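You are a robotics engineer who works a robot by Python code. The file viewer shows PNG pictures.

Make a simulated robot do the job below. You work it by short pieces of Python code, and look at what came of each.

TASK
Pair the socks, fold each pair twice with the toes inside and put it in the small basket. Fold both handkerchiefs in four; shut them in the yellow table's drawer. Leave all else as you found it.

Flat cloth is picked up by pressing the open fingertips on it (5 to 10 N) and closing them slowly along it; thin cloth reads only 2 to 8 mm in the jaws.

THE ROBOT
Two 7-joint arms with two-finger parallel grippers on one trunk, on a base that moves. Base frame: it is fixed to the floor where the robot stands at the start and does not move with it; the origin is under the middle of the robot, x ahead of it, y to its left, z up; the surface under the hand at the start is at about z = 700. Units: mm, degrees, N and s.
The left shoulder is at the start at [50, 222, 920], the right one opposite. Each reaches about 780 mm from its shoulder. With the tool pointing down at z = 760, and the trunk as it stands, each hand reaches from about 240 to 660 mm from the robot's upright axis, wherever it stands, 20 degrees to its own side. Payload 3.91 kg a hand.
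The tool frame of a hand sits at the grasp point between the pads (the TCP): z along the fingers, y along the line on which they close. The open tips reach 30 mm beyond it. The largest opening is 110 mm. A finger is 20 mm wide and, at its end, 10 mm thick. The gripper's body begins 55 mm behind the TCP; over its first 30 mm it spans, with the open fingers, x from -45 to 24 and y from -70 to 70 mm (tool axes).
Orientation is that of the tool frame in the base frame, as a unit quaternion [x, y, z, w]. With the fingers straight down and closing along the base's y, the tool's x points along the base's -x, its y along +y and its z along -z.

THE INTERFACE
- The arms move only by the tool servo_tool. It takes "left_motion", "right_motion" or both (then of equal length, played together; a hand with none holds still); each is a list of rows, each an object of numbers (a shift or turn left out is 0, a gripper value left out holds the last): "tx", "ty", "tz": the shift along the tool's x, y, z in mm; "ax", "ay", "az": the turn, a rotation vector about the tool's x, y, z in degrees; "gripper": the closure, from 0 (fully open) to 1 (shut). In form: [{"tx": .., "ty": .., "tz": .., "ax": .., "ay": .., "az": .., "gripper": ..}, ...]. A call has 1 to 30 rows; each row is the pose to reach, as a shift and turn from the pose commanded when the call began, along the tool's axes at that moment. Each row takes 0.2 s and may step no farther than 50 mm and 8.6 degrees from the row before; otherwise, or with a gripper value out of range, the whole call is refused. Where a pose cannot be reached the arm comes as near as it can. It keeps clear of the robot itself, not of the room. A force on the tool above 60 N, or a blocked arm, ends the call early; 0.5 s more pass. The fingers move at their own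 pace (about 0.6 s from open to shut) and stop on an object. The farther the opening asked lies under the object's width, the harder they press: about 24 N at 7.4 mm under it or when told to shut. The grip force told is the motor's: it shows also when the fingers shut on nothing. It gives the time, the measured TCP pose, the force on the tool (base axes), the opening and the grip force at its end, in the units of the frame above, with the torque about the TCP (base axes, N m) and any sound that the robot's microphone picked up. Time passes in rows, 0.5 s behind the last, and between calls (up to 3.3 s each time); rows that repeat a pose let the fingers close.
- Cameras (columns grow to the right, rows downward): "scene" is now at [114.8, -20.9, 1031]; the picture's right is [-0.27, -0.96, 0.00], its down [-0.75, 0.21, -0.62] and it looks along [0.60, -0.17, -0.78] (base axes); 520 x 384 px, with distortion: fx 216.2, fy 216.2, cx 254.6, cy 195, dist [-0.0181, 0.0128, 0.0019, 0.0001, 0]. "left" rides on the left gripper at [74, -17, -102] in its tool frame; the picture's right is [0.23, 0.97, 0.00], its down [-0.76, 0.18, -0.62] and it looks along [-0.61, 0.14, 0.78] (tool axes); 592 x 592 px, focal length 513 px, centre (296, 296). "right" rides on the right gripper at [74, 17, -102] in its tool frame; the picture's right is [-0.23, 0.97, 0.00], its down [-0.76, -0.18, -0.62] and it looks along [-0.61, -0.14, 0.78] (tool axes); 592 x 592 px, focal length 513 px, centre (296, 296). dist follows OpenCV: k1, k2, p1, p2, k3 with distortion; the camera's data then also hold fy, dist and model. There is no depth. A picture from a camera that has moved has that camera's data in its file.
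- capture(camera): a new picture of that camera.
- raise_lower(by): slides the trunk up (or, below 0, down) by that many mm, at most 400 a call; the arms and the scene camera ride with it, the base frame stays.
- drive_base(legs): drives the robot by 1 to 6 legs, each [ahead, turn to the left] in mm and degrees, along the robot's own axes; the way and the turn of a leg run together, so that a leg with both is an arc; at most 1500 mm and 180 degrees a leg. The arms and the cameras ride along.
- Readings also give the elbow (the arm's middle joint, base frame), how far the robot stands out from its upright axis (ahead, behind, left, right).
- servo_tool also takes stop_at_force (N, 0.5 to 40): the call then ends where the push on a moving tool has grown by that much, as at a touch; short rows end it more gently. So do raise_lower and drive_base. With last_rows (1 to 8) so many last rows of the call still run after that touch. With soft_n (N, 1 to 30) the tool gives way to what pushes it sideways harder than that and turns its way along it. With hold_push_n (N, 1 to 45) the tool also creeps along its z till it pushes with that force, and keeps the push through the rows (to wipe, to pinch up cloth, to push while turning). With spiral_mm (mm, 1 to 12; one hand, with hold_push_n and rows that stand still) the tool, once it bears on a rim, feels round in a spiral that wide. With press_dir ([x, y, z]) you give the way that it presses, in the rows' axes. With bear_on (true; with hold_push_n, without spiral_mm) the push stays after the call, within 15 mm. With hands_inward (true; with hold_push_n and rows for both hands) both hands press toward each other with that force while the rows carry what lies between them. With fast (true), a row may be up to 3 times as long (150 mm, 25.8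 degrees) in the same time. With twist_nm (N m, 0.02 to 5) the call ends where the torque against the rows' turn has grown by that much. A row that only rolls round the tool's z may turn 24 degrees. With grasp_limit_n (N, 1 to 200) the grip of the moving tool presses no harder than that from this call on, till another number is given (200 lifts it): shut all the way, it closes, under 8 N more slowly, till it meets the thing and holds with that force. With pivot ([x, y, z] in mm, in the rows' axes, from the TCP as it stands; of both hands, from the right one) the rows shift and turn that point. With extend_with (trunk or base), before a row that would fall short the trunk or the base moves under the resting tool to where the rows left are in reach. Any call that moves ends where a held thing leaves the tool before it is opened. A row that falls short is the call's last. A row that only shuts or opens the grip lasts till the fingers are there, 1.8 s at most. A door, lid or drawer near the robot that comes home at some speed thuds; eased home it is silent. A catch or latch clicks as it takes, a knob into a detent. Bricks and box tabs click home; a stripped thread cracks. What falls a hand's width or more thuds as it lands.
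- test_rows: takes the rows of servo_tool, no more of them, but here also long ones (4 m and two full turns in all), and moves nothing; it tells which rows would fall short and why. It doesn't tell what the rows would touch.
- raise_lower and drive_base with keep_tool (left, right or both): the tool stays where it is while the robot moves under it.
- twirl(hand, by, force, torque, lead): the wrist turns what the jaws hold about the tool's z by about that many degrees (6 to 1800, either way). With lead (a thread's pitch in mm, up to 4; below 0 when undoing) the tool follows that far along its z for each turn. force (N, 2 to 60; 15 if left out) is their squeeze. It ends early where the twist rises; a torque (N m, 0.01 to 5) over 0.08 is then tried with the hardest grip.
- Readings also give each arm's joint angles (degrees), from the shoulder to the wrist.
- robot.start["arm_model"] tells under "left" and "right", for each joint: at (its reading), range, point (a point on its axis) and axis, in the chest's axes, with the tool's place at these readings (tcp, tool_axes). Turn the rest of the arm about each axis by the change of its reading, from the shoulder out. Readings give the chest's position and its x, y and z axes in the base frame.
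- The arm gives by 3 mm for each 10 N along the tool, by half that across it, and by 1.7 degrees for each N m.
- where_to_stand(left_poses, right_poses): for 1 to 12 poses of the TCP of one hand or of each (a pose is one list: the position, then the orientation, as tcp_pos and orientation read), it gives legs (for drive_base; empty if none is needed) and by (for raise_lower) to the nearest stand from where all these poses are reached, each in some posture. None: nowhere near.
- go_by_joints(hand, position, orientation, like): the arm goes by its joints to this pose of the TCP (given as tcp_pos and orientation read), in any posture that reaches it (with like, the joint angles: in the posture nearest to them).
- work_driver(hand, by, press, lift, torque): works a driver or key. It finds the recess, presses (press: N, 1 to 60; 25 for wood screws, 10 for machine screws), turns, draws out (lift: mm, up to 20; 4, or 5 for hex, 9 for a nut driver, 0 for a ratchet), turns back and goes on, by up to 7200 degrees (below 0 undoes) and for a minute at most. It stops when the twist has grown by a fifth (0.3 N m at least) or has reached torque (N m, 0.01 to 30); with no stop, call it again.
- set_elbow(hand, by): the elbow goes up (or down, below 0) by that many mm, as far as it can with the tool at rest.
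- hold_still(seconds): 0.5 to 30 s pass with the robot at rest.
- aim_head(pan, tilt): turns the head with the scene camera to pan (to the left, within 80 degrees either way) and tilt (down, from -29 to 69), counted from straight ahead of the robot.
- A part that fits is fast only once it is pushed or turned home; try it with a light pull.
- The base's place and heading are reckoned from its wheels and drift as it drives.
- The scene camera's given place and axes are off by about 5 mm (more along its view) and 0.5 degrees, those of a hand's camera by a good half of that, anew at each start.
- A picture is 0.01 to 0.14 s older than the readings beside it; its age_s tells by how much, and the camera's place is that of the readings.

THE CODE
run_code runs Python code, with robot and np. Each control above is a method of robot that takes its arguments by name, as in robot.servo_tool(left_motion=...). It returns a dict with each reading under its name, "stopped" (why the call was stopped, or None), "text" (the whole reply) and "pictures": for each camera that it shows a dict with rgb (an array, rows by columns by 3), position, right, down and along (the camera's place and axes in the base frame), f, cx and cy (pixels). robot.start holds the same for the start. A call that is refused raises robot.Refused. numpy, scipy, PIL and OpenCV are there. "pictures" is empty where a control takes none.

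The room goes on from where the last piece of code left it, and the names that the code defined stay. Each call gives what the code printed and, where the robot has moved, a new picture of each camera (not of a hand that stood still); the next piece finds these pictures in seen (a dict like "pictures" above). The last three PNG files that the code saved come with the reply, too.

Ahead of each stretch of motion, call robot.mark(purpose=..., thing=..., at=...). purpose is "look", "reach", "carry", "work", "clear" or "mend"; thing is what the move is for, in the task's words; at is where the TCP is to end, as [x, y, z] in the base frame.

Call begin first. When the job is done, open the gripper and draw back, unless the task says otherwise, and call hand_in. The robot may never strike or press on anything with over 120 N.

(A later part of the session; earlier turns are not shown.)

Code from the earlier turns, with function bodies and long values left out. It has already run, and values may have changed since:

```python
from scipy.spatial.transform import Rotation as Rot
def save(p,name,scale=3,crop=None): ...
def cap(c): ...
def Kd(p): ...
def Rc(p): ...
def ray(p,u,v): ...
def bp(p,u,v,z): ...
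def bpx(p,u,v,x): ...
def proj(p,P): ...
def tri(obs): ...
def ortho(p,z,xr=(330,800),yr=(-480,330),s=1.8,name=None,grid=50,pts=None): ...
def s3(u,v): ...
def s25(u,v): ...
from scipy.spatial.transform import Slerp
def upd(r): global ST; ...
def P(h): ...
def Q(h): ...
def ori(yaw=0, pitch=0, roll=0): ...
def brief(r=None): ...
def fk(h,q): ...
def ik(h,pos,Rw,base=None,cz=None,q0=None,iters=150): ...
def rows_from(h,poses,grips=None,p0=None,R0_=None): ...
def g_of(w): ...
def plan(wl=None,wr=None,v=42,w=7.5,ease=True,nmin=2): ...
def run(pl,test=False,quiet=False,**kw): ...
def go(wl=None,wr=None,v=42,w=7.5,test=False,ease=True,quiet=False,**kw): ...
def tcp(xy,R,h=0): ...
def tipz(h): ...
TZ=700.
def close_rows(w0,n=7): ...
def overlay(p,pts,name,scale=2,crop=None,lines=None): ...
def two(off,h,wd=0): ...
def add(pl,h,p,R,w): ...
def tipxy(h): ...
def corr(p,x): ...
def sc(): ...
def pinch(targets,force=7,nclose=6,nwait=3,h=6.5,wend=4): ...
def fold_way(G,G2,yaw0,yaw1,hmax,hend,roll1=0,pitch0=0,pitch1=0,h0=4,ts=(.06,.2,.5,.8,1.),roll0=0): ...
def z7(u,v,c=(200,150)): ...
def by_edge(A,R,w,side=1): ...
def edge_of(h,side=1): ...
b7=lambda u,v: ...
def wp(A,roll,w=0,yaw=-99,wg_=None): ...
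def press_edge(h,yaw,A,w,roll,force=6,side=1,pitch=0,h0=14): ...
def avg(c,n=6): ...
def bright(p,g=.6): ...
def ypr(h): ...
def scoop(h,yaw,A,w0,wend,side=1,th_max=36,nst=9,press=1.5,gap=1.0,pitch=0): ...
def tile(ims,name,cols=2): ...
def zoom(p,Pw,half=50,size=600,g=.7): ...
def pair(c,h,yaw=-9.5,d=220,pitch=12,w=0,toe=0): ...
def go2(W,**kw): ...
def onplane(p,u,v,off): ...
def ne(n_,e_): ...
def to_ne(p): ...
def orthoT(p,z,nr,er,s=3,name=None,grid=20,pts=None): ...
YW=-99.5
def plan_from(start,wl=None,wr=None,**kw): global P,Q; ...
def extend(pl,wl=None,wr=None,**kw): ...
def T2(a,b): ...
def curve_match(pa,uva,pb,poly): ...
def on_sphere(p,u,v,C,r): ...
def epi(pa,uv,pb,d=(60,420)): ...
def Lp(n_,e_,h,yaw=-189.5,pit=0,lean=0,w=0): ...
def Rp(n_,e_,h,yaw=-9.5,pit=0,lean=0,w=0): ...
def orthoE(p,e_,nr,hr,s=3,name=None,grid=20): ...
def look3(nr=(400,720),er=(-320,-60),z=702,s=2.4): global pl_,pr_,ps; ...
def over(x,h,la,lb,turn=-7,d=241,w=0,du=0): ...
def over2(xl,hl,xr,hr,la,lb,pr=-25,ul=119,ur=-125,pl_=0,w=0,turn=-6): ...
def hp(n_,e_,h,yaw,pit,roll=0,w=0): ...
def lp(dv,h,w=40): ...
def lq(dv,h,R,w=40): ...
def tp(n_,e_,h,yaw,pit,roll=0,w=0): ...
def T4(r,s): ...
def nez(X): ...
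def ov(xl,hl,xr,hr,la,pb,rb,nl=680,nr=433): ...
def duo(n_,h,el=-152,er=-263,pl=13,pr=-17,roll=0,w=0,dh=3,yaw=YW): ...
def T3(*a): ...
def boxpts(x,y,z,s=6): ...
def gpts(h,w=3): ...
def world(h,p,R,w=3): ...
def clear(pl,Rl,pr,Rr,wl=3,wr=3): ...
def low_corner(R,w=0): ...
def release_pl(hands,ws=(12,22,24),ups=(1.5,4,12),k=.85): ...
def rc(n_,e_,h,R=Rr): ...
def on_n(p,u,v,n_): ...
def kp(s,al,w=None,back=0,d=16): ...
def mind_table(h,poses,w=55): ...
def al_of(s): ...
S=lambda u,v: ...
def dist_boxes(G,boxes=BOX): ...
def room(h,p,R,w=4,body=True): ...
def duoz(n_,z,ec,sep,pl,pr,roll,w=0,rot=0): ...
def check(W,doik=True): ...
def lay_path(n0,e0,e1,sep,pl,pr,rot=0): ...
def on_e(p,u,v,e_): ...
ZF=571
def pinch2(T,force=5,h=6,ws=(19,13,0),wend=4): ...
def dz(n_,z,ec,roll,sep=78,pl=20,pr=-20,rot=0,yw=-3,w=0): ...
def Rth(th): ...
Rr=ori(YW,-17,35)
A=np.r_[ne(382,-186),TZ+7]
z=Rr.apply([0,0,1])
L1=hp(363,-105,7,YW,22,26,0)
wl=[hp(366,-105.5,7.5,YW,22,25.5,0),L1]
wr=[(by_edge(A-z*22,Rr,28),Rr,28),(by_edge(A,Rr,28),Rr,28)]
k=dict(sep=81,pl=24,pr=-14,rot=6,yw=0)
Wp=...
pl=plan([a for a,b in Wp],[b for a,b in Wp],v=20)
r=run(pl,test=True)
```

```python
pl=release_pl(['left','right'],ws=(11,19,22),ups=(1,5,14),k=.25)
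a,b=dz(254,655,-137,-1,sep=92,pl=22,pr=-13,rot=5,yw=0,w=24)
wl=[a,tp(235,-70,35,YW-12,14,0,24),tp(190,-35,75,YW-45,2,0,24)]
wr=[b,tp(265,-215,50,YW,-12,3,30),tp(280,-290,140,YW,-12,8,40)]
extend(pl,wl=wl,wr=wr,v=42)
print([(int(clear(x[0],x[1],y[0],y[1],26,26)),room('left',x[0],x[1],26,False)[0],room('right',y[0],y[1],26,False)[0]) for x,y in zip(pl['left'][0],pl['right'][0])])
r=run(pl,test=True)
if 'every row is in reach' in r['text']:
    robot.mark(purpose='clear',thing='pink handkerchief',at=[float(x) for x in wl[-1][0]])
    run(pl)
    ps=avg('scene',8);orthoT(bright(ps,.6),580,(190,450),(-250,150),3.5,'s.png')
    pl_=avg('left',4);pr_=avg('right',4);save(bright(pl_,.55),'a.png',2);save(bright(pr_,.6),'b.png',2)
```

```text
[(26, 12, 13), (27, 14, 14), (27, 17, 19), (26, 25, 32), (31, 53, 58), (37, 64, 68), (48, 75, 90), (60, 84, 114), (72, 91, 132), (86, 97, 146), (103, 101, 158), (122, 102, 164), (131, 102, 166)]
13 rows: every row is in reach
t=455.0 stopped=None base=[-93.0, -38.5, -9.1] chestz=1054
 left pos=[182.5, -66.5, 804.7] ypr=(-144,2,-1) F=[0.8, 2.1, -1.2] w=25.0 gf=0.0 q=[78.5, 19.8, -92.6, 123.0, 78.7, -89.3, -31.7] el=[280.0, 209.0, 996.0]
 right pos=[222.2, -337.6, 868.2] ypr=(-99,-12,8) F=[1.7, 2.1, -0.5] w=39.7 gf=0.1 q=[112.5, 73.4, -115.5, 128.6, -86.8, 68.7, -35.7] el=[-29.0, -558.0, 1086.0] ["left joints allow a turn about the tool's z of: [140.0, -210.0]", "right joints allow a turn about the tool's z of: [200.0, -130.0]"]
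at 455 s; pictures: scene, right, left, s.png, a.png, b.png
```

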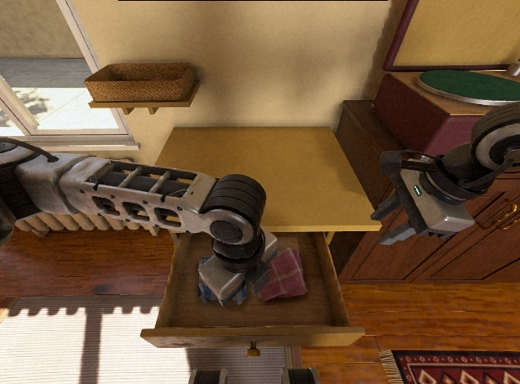

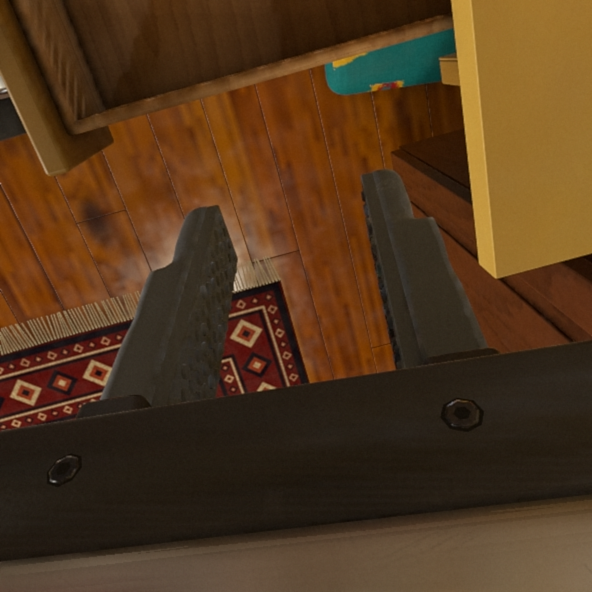

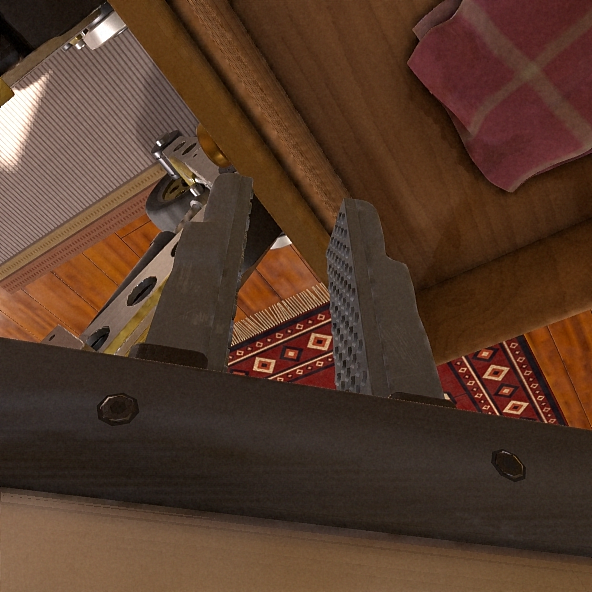

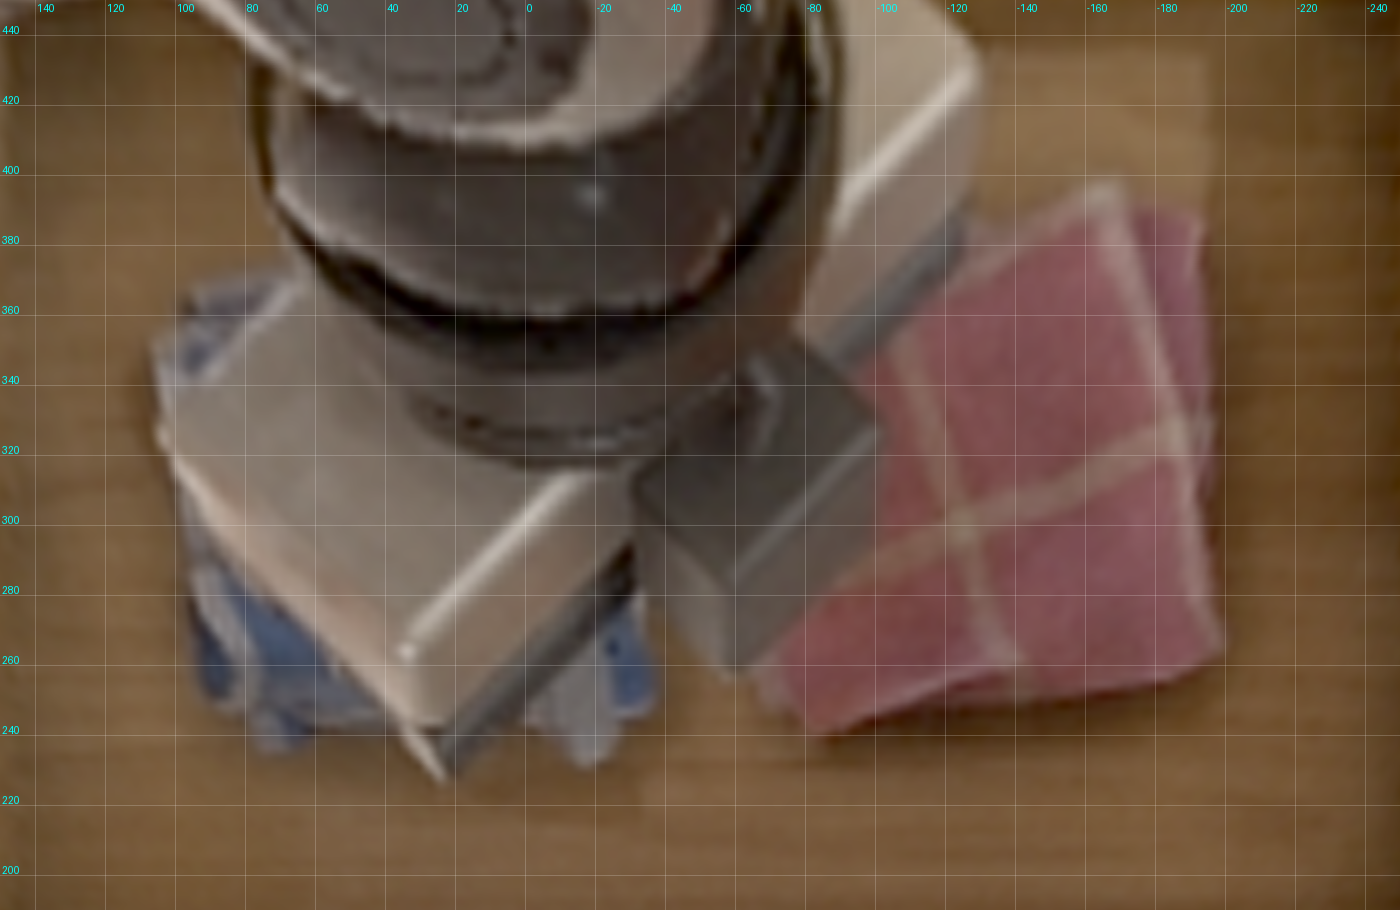

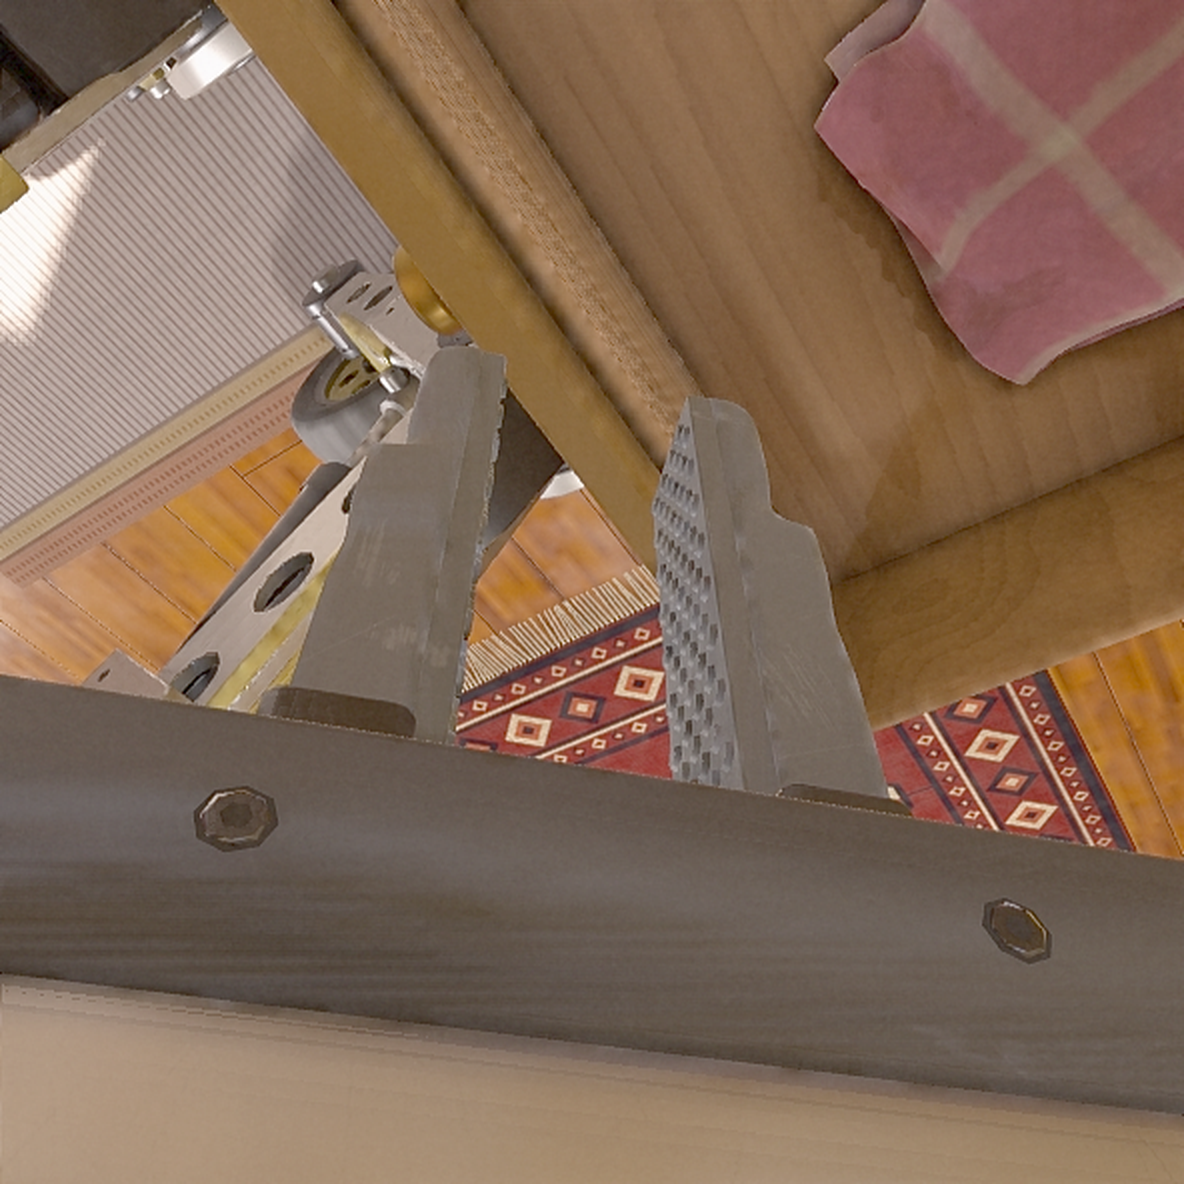

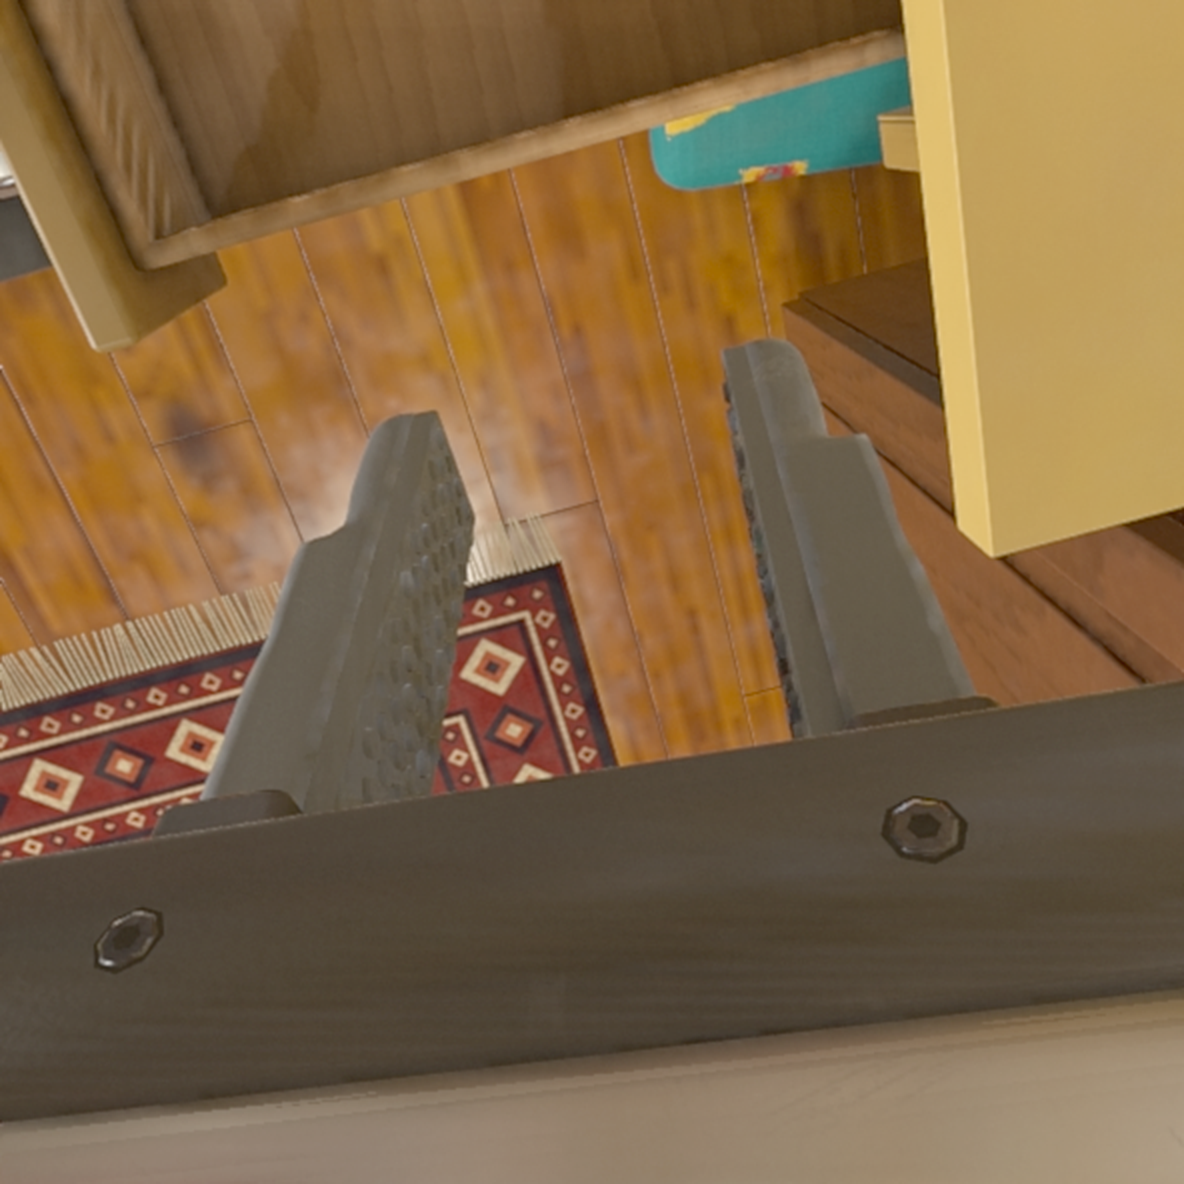

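```python
print(nez(bp(ps,253.3,352.3,612.5)),nez(bp(pl_,208,146,612.5)))
W=[kp(282,83,50,back=85),kp(279,80,50,back=35),kp(277,80,48)]
pl=plan(wl=W,v=32)
p,R=pl['left'][0][-1]
print([room('left',x[0],x[1],50,False) for x in pl['left'][0]],nez(p+R.apply([0,0,16])))
r=run(pl,test=True)
if 'every row is in reach' in r['text']:
    robot.mark(purpose='reach',thing="yellow table's drawer",at=[float(x) for x in p])
    add(pl,'left',p,R,36);add(pl,'left',p,R,0)
    run(pl)
    ps=avg('scene',8);orthoT(bright(ps,.6),580,(190,450),(-250,150),3.5,'s.png')
```

```text
[125. -56. -88.] [118. -50. -88.]
[(100, 1), (93, 1), (83, 1), (69, 1), (54, 1), (39, 1), (29, 1), (22, 1), (17, 1), (11, 1), (9, 1)] [125. -51. -88.]
11 rows: every row is in reach
t=458.5 stopped=None base=[-93.0, -38.5, -9.1] chestz=1054
 left pos=[111.6, -70.3, 628.1] ypr=(170,-10,0) F=[0.6, 2.3, 0.7] w=29.4 gf=23.8 q=[66.2, 4.5, -125.6, 115.2, 41.5, -76.1, -52.6] el=[256.0, 137.0, 924.0]
 right pos=[222.3, -337.4, 868.2] ypr=(-99,-12,8) F=[1.9, 1.9, -0.3] w=39.7 gf=0.0 q=[112.6, 73.4, -115.5, 128.6, -86.8, 68.7, -35.6] el=[-28.0, -558.0, 1086.0] ["left joints allow a turn about the tool's z of: [140.0, -130.0]"]
at 459 s; pictures: scene, left, s.png
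```

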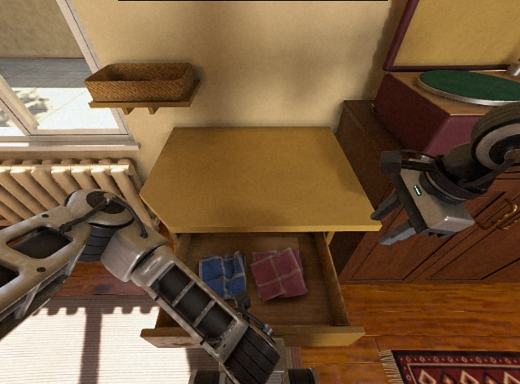

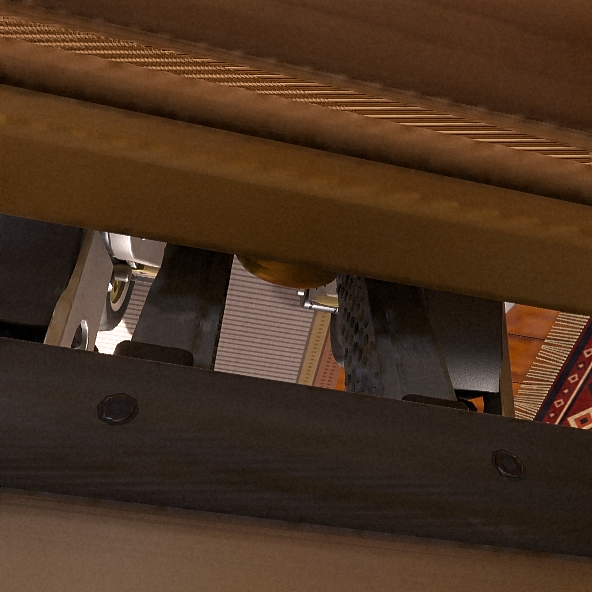

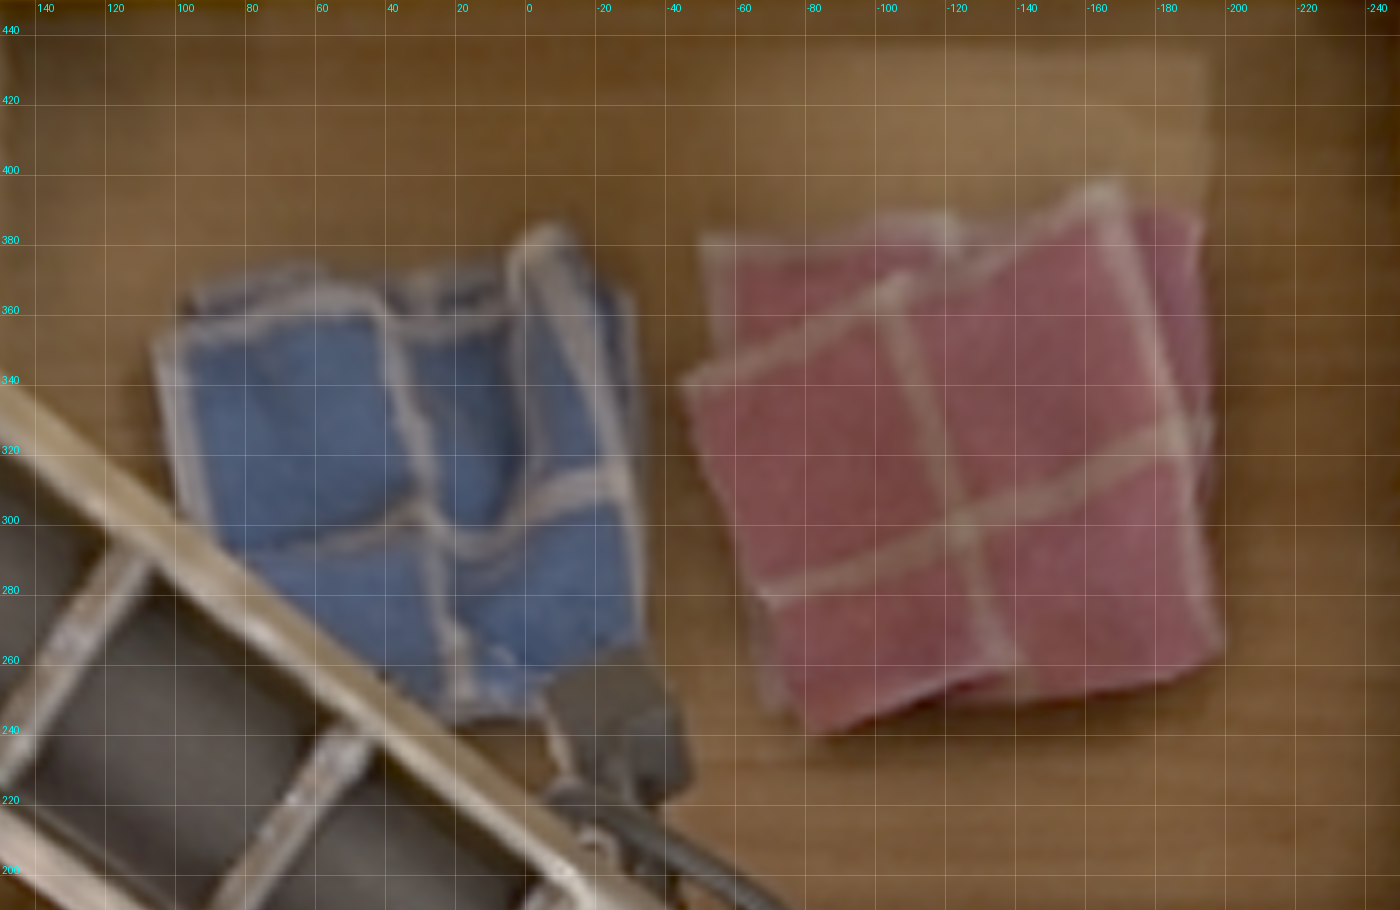

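```python
def lowpt(R):
    # rounded fingertips, shut: lowest point
    c=np.array([[sx*7,sy*5,27] for sx in(-1,1) for sy in(-1,1)]);v=R.apply(c);i=np.argmin(v[:,2]);return v[i]-[0,0,3]
def rp(n_,e_,z,R): return np.r_[ne(n_,e_),z]-lowpt(R)
FLO=[((169,700),(-254,148),(540,598))]
res=[]
for yw in(-70,-50,-30,-15,0,15,30):
  for pit in(-45,-35,-25,-15):
    for roll in(0,10,20,30):
        R=ori(YW+yw,pit,roll);m=[]
        for n_,e_ in((324,-68),(360,-76)):
            p=rp(n_,e_,574,R);g=gpts('right',0);G=R.apply(g[g[:,2]<=-55])+p
            m+= [dist_boxes(R.apply(g[g[:,2]<0])+p).min(),dist_boxes(G,FLO).min(),clear(P('left'),Q('left'),p,R,30,0)]
        res.append((min(m),yw,pit,roll,np.round(m)))
res.sort(key=lambda x:-x[0])
for x in res[:12]:
    R=ori(YW+x[1],x[2],x[3]);print(x,ik('right',rp(324,-68,574,R),R)[:3])
```

```text
(np.float64(13.783436947554225), -70, -25, 0, array([31., 37., 15., 14., 37., 40.])) (array([  60.,   20., -108.,   94., -150.,   58.,   79.]), 0.0, 0.0)
(np.float64(11.954830719303244), -50, -35, 10, array([21., 14., 12., 14., 14., 39.])) (array([  80.,    6., -143.,   97., -161.,   50.,  110.]), 13.9, 5.5)
(np.float64(10.112698372208001), -50, -45, 0, array([16., 10., 42., 17., 10., 72.])) (array([  -2.,   11.,  -32.,   97., -161.,   45.,  -10.]), 9.2, 4.0)
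(np.float64(5.854229885594855), -70, -15, 20, array([19., 22., 12.,  6., 22., 42.])) (array([  63.,    3., -113.,   79., -136.,   78.,   78.]), 0.0, 0.0)
(np.float64(5.2760747915483535), -70, -15, 10, array([19., 36., 18.,  5., 36., 52.])) (array([  65.,   10., -112.,   85., -134.,   68.,   75.]), 0.0, 0.0)
(np.float64(4.644571467953913), -50, -35, 0, array([34., 24., 45.,  5., 24., 74.])) (array([  49.,   30.,  -98.,   96., -161.,   44.,   56.]), 2.3, 1.0)
(np.float64(3.1637288706411573), -70, -35, 0, array([35., 24.,  3., 27., 24., 34.])) (array([  77.,    8., -139.,   97., -161.,   52.,  119.]), 6.2, 2.4)
(np.float64(2.112865713344604), -30, -35, 20, array([13.,  2., 12., 11.,  2., 39.])) (array([  77.,    9., -141.,   99., -161.,   51.,   95.]), 35.8, 13.9)
(np.float64(1.905377923119886), -30, -25, 20, array([23., 13.,  5.,  2., 13., 36.])) (array([  60.,   20., -113.,   96., -161.,   58.,   53.]), 0.2, 0.1)
(np.float64(1.8117339365400924), 0, -15, 30, array([28.,  6.,  2.,  7.,  6., 23.])) (array([  70.,   15., -127.,   96., -161.,   52.,   39.]), 3.0, 1.2)
(np.float64(1.525349886011356), -70, -25, 10, array([40., 26.,  2., 21., 26., 13.])) (array([  59.,   14., -110.,   91., -152.,   70.,   83.]), 0.0, 0.0)
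(np.float64(1.5115636956600156), -50, -25, 10, array([38., 26., 15.,  2., 26., 42.])) (array([  61.,   19., -111.,   94., -153.,   59.,   65.]), 0.0, 0.0)
at 459 s; pictures: none, as the robot has not moved
```

```python
res=[]
for yw in(-100,-90,-80,-70):
  for pit in(-35,-30,-25,-20):
    for roll in(-30,-22,-15,-8):
        R=ori(YW+yw,pit,roll);m=[]
        for n_,e_ in((324,-68),(360,-76)):
            p=rp(n_,e_,574,R);g=gpts('right',0);G=R.apply(g[g[:,2]<=-55])+p
            m+= [dist_boxes(R.apply(g[g[:,2]<0])+p).min(),dist_boxes(G,FLO).min(),clear(P('left'),Q('left'),p,R,30,0)]
        res.append((round(min(m)),yw,pit,roll,np.round(m)))
res.sort(key=lambda x:-x[0])
for x in res[:12]:
    R=ori(YW+x[1],x[2],x[3]);print(x,ik('right',rp(324,-68,574,R),R)[:3])
```

```text
(16, -70, -35, -8, array([34., 16., 21., 20., 16., 51.])) (array([  55.,   26., -108.,   97., -161.,   49.,   85.]), 16.7, 6.7)
(14, -90, -30, -15, array([37., 14., 14., 15., 14., 34.])) (array([  63.,   21., -117.,   97., -161.,   51.,  111.]), 5.9, 2.3)
(14, -70, -30, -8, array([33., 22., 30., 14., 22., 53.])) (array([  55.,   25., -104.,   96., -158.,   49.,   77.]), 0.0, 0.0)
(12, -80, -25, -8, array([27., 28., 12., 12., 28., 42.])) (array([  57.,   22., -106.,   94., -151.,   55.,   86.]), 0.0, 0.0)
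(11, -100, -20, -8, array([27., 34., 19., 11., 34., 54.])) (array([  59.,   17., -105.,   90., -146.,   63.,  103.]), 0.1, 0.0)
(11, -80, -30, -8, array([37., 22., 11., 18., 22., 32.])) (array([  54.,   23., -104.,   96., -161.,   56.,   89.]), 0.2, 0.1)
(10, -80, -30, -15, array([29., 14., 33., 10., 14., 55.])) (array([  52.,   27., -101.,   96., -161.,   47.,   84.]), 0.0, 0.0)
(9, -90, -20, -8, array([21., 34., 19.,  9., 34., 53.])) (array([  60.,   19., -107.,   91., -144.,   58.,   93.]), 0.0, 0.0)
(8, -90, -25, -15, array([25., 19., 15.,  8., 19., 46.])) (array([  54.,   24., -103.,   95., -155.,   52.,   93.]), 0.0, 0.0)
(8, -80, -35, -15, array([39.,  8., 21., 17.,  8., 52.])) (array([  45.,   29.,  -96.,   98., -161.,   48.,   83.]), 23.1, 9.3)
(8, -70, -35, -15, array([33.,  8., 42., 11.,  8., 68.])) (array([  40.,   31.,  -87.,   97., -161.,   42.,   61.]), 1.4, 0.6)
(8, -70, -25, -8, array([24., 28., 31.,  8., 28., 58.])) (array([  59.,   23., -107.,   94., -148.,   49.,   75.]), 0.0, 0.0)
at 459 s; pictures: none, as the robot has not moved
```

```python
Rs=ori(YW-70,-31,-5)
W=[(rp(292,-215,800,ori(YW-30,-18,0)),ori(YW-30,-18,0),20),(rp(312,-125,700,ori(YW-60,-27,-6)),ori(YW-60,-27,-6),0),(rp(327,-72,612,Rs),Rs,0)]
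pl=plan(wr=W,v=42)
print([(int(clear(P('left'),Q('left'),y[0],y[1],30,10)),room('right',y[0],y[1],10,False)[0]) for y in pl['right'][0]])
r=run(pl,test=True)
r2=go(wr=W+[(rp(329,-68,574,Rs),Rs,0),(rp(360,-74,574,Rs),Rs,0)],test=True)
```

```text
[(198, 166), (180, 158), (163, 148), (149, 136), (138, 122), (121, 104), (96, 84), (71, 66), (43, 57), (21, 53), (4, 51), (13, 51)]
12 rows: every row is in reach
14 rows: every row is in reach
at 459 s; pictures: scene
```

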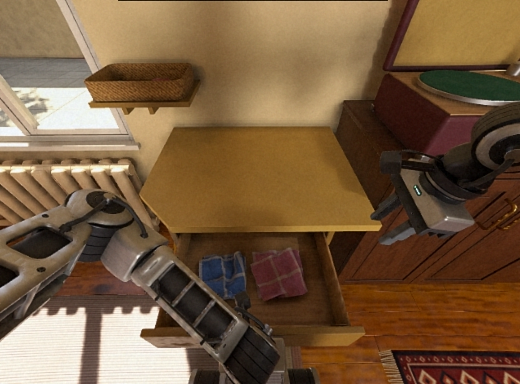

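```python
Rm=ori(YW-60,-27,-6)
W=[(rp(300,-215,800,ori(YW-30,-18,0)),ori(YW-30,-18,0),20),(rp(338,-140,690,Rm),Rm,0),(rp(346,-100,630,Rs),Rs,0),(rp(340,-78,603,Rs),Rs,0)]
pl=plan(wr=W,v=42)
print([(int(clear(P('left'),Q('left'),y[0],y[1],30,10)),room('right',y[0],y[1],10,False)) for y in pl['right'][0]])
for x in[(334,-72,588),(329,-68,578),(329,-68,574),(360,-74,574),(356,-80,590),(350,-100,625)]:
    p=rp(*x,Rs);print(x,int(clear(P('left'),Q('left'),p,Rs,30,0)),room('right',p,Rs,0))
r=run(pl,test=True)
```

```text
[(197, (166, 0)), (179, (158, 0)), (163, (146, 0)), (152, (132, 0)), (146, (115, 0)), (133, (91, 0)), (116, (63, 0)), (92, (39, 0)), (66, (30, 0)), (43, (28, 0)), (25, (35, 0)), (28, (38, 0))]
(334, -72, 588) 27 (44, 0)
(329, -68, 578) 22 (38, 0)
(329, -68, 574) 21 (35, 0)
(360, -74, 574) 40 (18, 0)
(356, -80, 590) 43 (22, 0)
(350, -100, 625) 35 (29, 0)
12 rows: every row is in reach
at 459 s; pictures: scene
```

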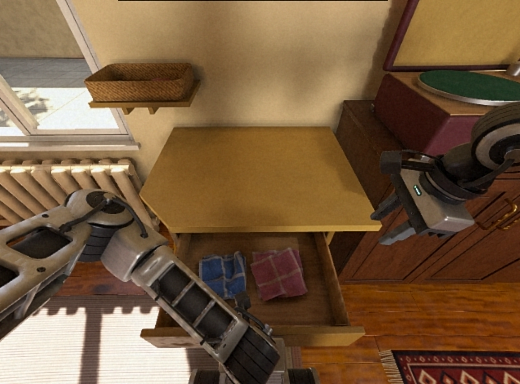

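```python
robot.mark(purpose='work',thing='pink handkerchief',at=[float(x) for x in rp(360,-74,574,Rs)])
run(pl)
pr_=avg('right',5);ps=avg('scene',5)
tile([orthoT(bright(p,.6),577,(220,440),(-220,0),3.5) for p in(pr_,ps)],'o.png',2)
```

```text
t=461.4 stopped=None base=[-93.0, -38.5, -9.1] chestz=1053
 left pos=[111.6, -70.4, 628.1] ypr=(170,-10,0) F=[0.5, 3.4, 0.6] w=29.6 gf=24.5 q=[66.4, 4.4, -125.6, 115.3, 41.8, -76.2, -52.4] el=[256.0, 137.0, 924.0]
 right pos=[316.1, -132.1, 633.3] ypr=(-170,-31,-5) F=[1.6, 0.1, 1.9] w=0.0 gf=19.1 q=[64.3, 24.7, -110.7, 98.9, -154.2, 51.9, 82.8] el=[147.0, -411.0, 926.0] ["right joints allow a turn about the tool's z of: [130.0, -290.0]"]
at 461 s; pictures: scene, right, o.png
```

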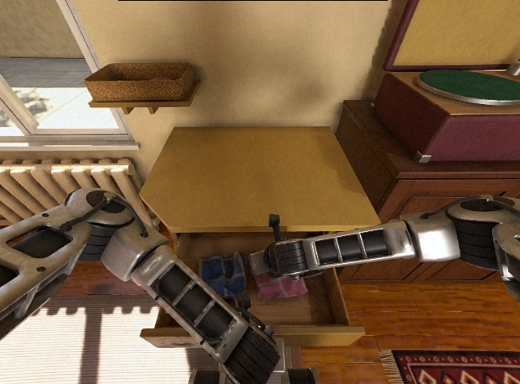

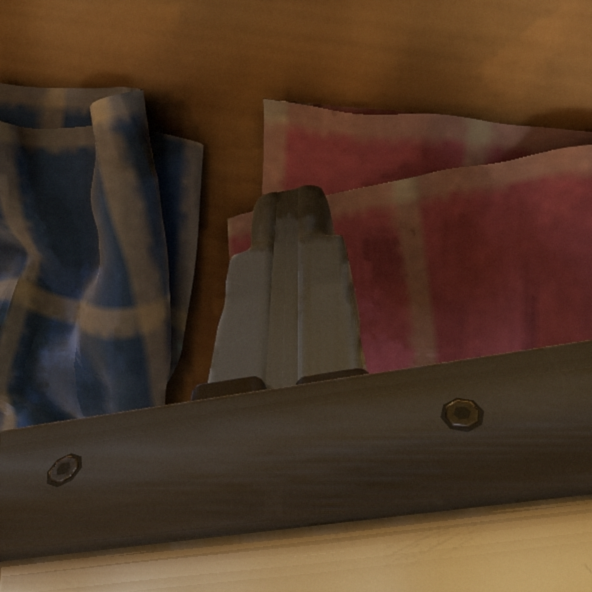

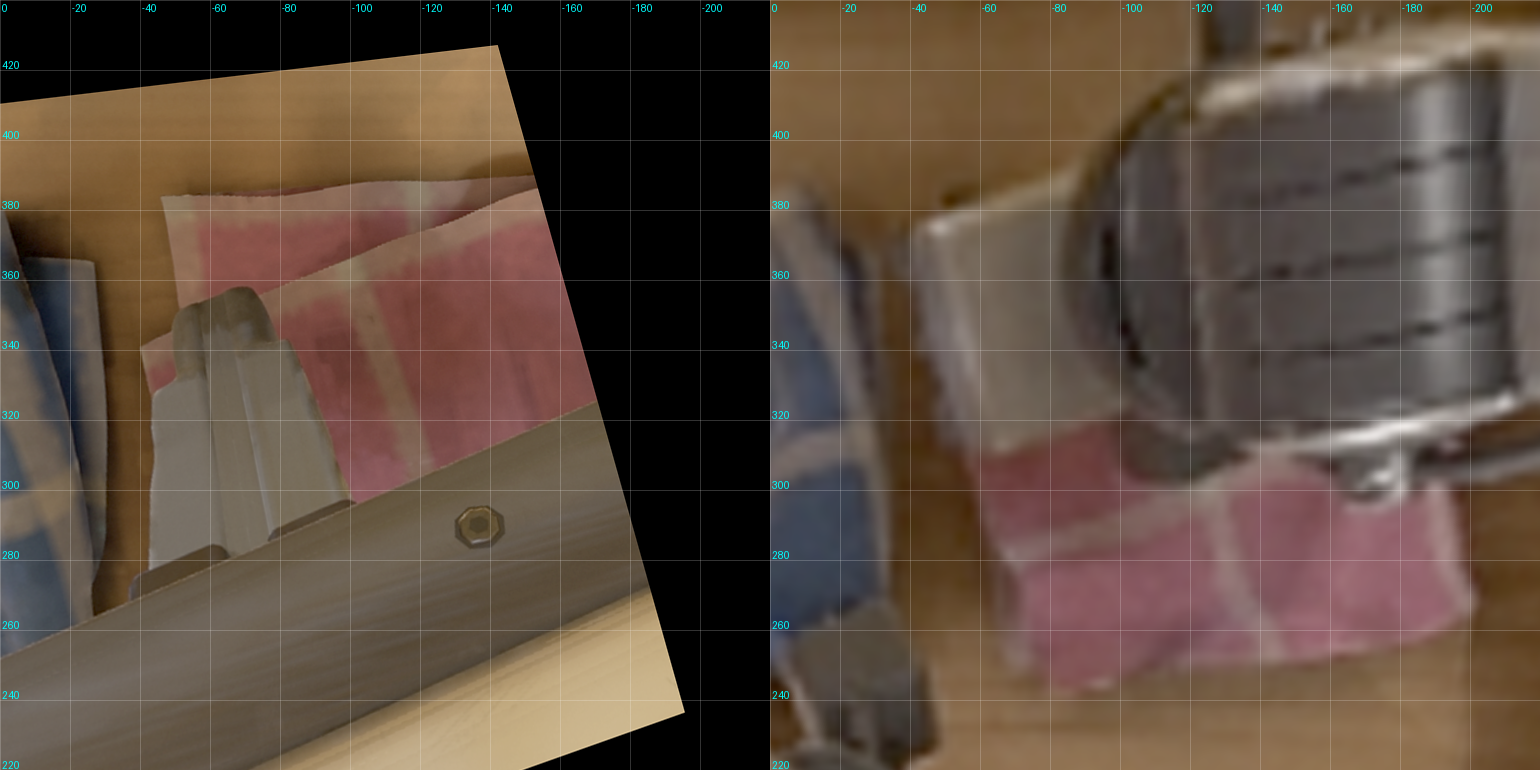

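```python
pl=plan(wr=[(rp(334,-69,590,Rs),Rs,0),(rp(331,-65,579,Rs),Rs,0)],v=14,ease=False)
run(pl,quiet=True)
poses=[(rp(331,-65,575-.1*i,Rs),Rs) for i in range(3)]
for f in(.12,.35,.6,.82,.96,1): poses.append((rp(331+32*f,-65-7*f,574.7,Rs),Rs))
print(room('right',*poses[-1],0),int(clear(P('left'),Q('left'),*poses[0],30,0)))
pz=Q('right').inv().apply([0,0,-1])
r=upd(robot.servo_tool(right_motion=rows_from('right',poses),hold_push_n=4,press_dir=[float(a) for a in pz]));brief(r)
print(nez(P('right')+lowpt(Q('right'))))
pr_=avg('right',5);ps=avg('scene',5)
tile([orthoT(bright(p,.6),577,(220,440),(-220,0),3.5) for p in(pr_,ps)],'o.png',2)
```

```text
(17, 0) 21
t=464.5 stopped=None base=[-93.0, -38.5, -9.1] chestz=1053
 left pos=[111.6, -70.4, 628.1] ypr=(170,-10,0) F=[0.5, 3.2, 0.6] w=29.6 gf=24.1 q=[66.4, 4.4, -125.6, 115.3, 41.8, -76.2, -52.4] el=[256.0, 137.0, 924.0]
 right pos=[337.1, -129.9, 609.1] ypr=(-169,-31,-6) F=[0.5, -0.2, 3.9] w=0.0 gf=18.4 q=[61.8, 21.8, -109.9, 90.1, -153.5, 46.2, 79.5] el=[148.0, -397.0, 914.0] ["right joints allow a turn about the tool's z of: [130.0, -290.0]"]
[ 362.  -72. -121.]
at 465 s; pictures: scene, right, o.png
```

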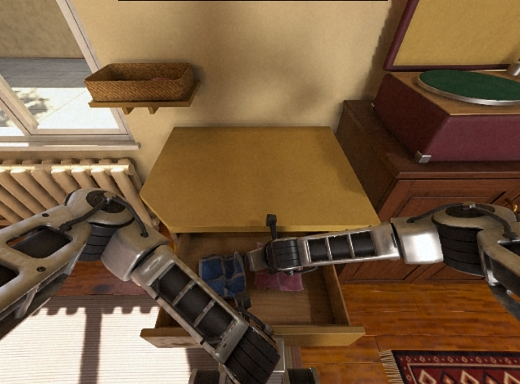

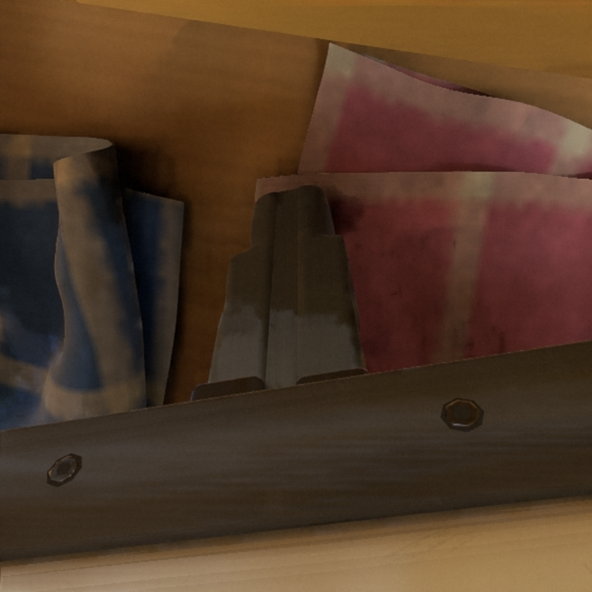

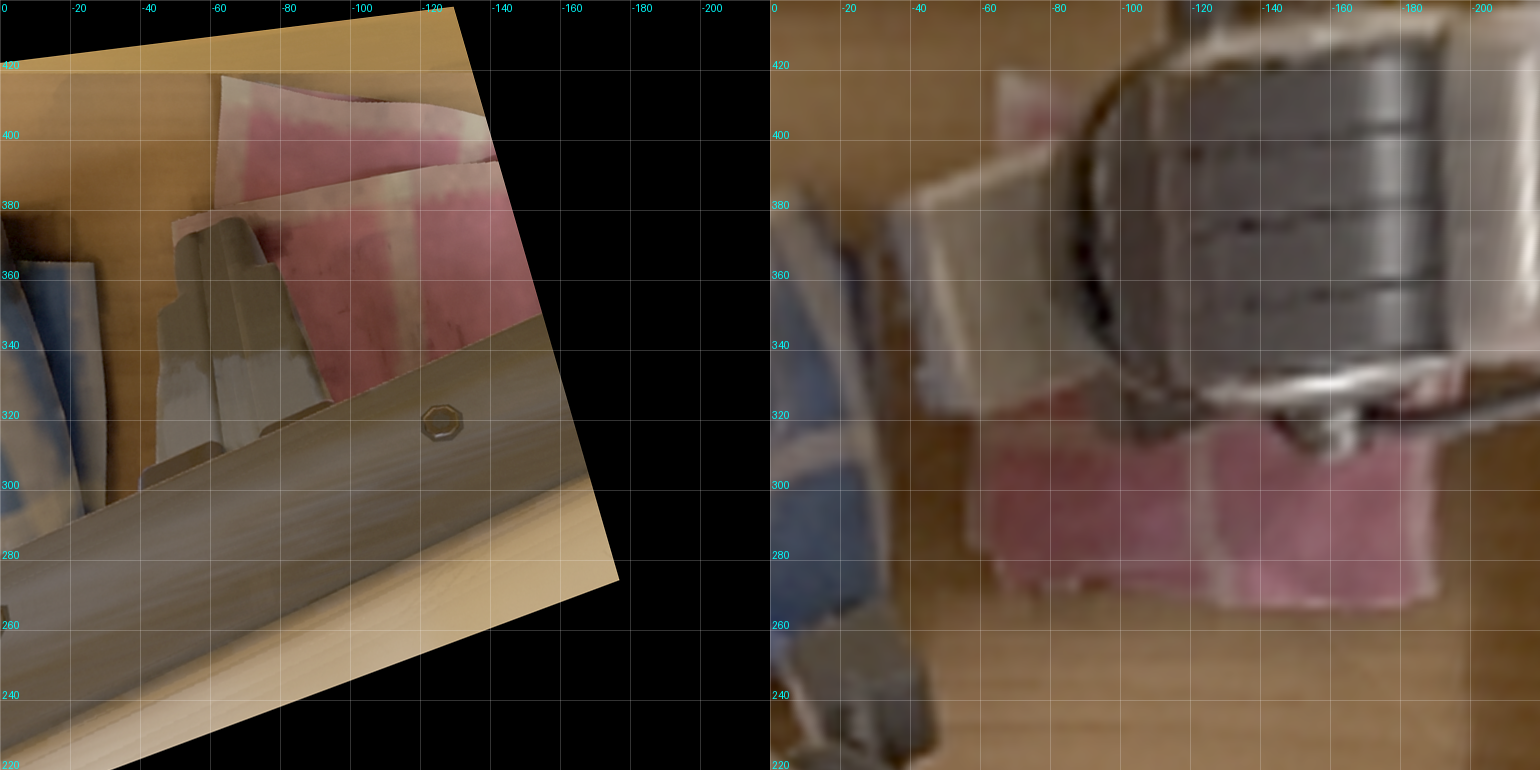

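```python
ZF=576
FLO=[((169,700),(-254,148),(540,600))]
def evalpose(p,R,w=0):
    g=gpts('right',w);G=R.apply(g[g[:,2]<=-55])+p
    return [dist_boxes(R.apply(g[g[:,2]<0])+p).min(),dist_boxes(G,FLO).min(),clear(P('left'),Q('left'),p,R,30,w)]
res=[]
for yw in(-70,-55,-40,-25,-17):
  for pit in(-30,-22,-14):
    for roll in(-10,0,10,18):
        R=ori(YW+yw,pit,roll);m=[]
        for n_,e_ in((335,-128),(255,-128)): m+=evalpose(rp(n_,e_,579,R),R)
        res.append((round(min(m)),yw,pit,roll,np.round(m)))
res.sort(key=lambda x:-x[0])
for x in res[:8]:
    R=ori(YW+x[1],x[2],x[3]);print(x,ik('right',rp(255,-128,579,R),R)[:3])
for pit in(-25,-18):
    R=ori(YW-17,pit,0);p=np.r_[ne(310,-61),579]-R.apply([-8,0,30]);print(pit,np.round(evalpose(p,R,42)),ik('right',p,R)[:3])
```

```text
(11, -70, -14, 0, array([15., 52., 64., 11., 52., 26.])) (array([  64.,   29., -115.,  107., -141.,   61.,   79.]), 0.1, 0.0)
(7, -70, -14, -10, array([ 7., 40., 73., 16., 40., 38.])) (array([  65.,   33., -115.,  107., -137.,   48.,   74.]), 0.1, 0.0)
(4, -55, -14, 0, array([ 5., 52., 76.,  4., 52., 28.])) (array([  69.,   29., -120.,  107., -138.,   53.,   66.]), 0.1, 0.0)
(3, -70, -14, 10, array([19., 40., 44.,  6., 40.,  3.])) (array([  63.,   23., -115.,  105., -143.,   74.,   83.]), 0.0, 0.0)
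(2, -70, -22, -10, array([17., 32., 71.,  2., 32., 20.])) (array([  61.,   37., -114.,  111., -154.,   48.,   81.]), 0.0, 0.0)
(2, -55, -14, -10, array([ 2., 40., 89., 10., 40., 34.])) (array([  71.,   32., -122.,  105., -129.,   40.,   57.]), 0.0, 0.0)
(0, -70, -30, -10, array([18., 23., 72.,  0., 23.,  3.])) (array([  28.,   42.,  -81.,  113., -161.,   53.,   60.]), 14.4, 5.4)
(0, -70, -30, 0, array([27., 34., 59.,  0., 34.,  1.])) (array([  79.,   17., -144.,  113., -161.,   58.,  122.]), 20.7, 7.4)
-25 [16. 40. 40.] (array([  83.,   13., -139.,   91., -122.,   17.,   32.]), 0.0, 0.0)
-18 [13. 48. 40.] (array([  83.,   10., -136.,   89., -108.,   26.,   20.]), 0.0, 0.0)
at 465 s; pictures: none, as the robot has not moved
```

```python
Ra=ori(YW-70,-21,-3);Rb=ori(YW-70,-10,-3)
pl=plan(wr=[(rp(358,-76,596,Rs),Rs,0),(rp(347,-105,606,ori(YW-70,-25,-4)),ori(YW-70,-25,-4),0),(rp(340,-126,587,Ra),Ra,0)],v=22,ease=False)
poses=[(rp(340,-127,581-.1*i,Ra),Ra) for i in range(3)]
sl=Slerp([0,1],Rot.concatenate([Ra,Rb]))
for f in(.06,.2,.38,.56,.74,.89,.97,1): R=sl(f);poses.append((rp(340-80*f,-127,580.7,R),R))
print([np.round(evalpose(*x)).astype(int).tolist() for x in pl['right'][0]+poses])
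r=robot.test_rows(right_motion=rows_from('right',pl['right'][0]+poses));print(r['text'])
if 'every row is in reach' in r['text']:
    robot.mark(purpose='mend',thing='pink handkerchief',at=[float(x) for x in poses[-1][0]])
    run(pl,quiet=True)
    pz=Q('right').inv().apply([0,0,-1])
    r=upd(robot.servo_tool(right_motion=rows_from('right',poses),hold_push_n=4,press_dir=[float(a) for a in pz]));brief(r)
    print(nez(P('right')+lowpt(Q('right'))))
    pr_=avg('right',5);ps=avg('scene',5)
    tile([orthoT(bright(p,.6),579,(160,380),(-220,0),3.5) for p in(pr_,ps)],'o.png',2)
```

```text
[[21, 46, 43], [23, 59, 40], [25, 62, 46], [27, 50, 56], [23, 44, 59], [23, 44, 60], [23, 43, 60], [23, 44, 57], [25, 46, 51], [26, 48, 44], [29, 50, 37], [34, 52, 31], [27, 53, 26], [23, 54, 23], [22, 54, 22]]
every row is in reach
t=468.3 stopped=None base=[-93.0, -38.5, -9.1] chestz=1054
 left pos=[111.6, -70.4, 628.1] ypr=(170,-10,0) F=[0.4, 3.2, 0.6] w=29.6 gf=24.1 q=[66.4, 4.4, -125.7, 115.2, 41.7, -76.1, -52.5] el=[256.0, 137.0, 924.0]
 right pos=[236.6, -163.6, 609.3] ypr=(-170,-10,-3) F=[0.2, -1.0, 2.2] w=0.0 gf=18.5 q=[65.0, 27.9, -113.2, 103.3, -132.7, 57.6, 73.0] el=[140.0, -426.0, 932.0] ["right joints allow a turn about the tool's z of: [140.0, -270.0]"]
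[ 260. -126. -122.]
at 468 s; pictures: scene, right, o.png
```

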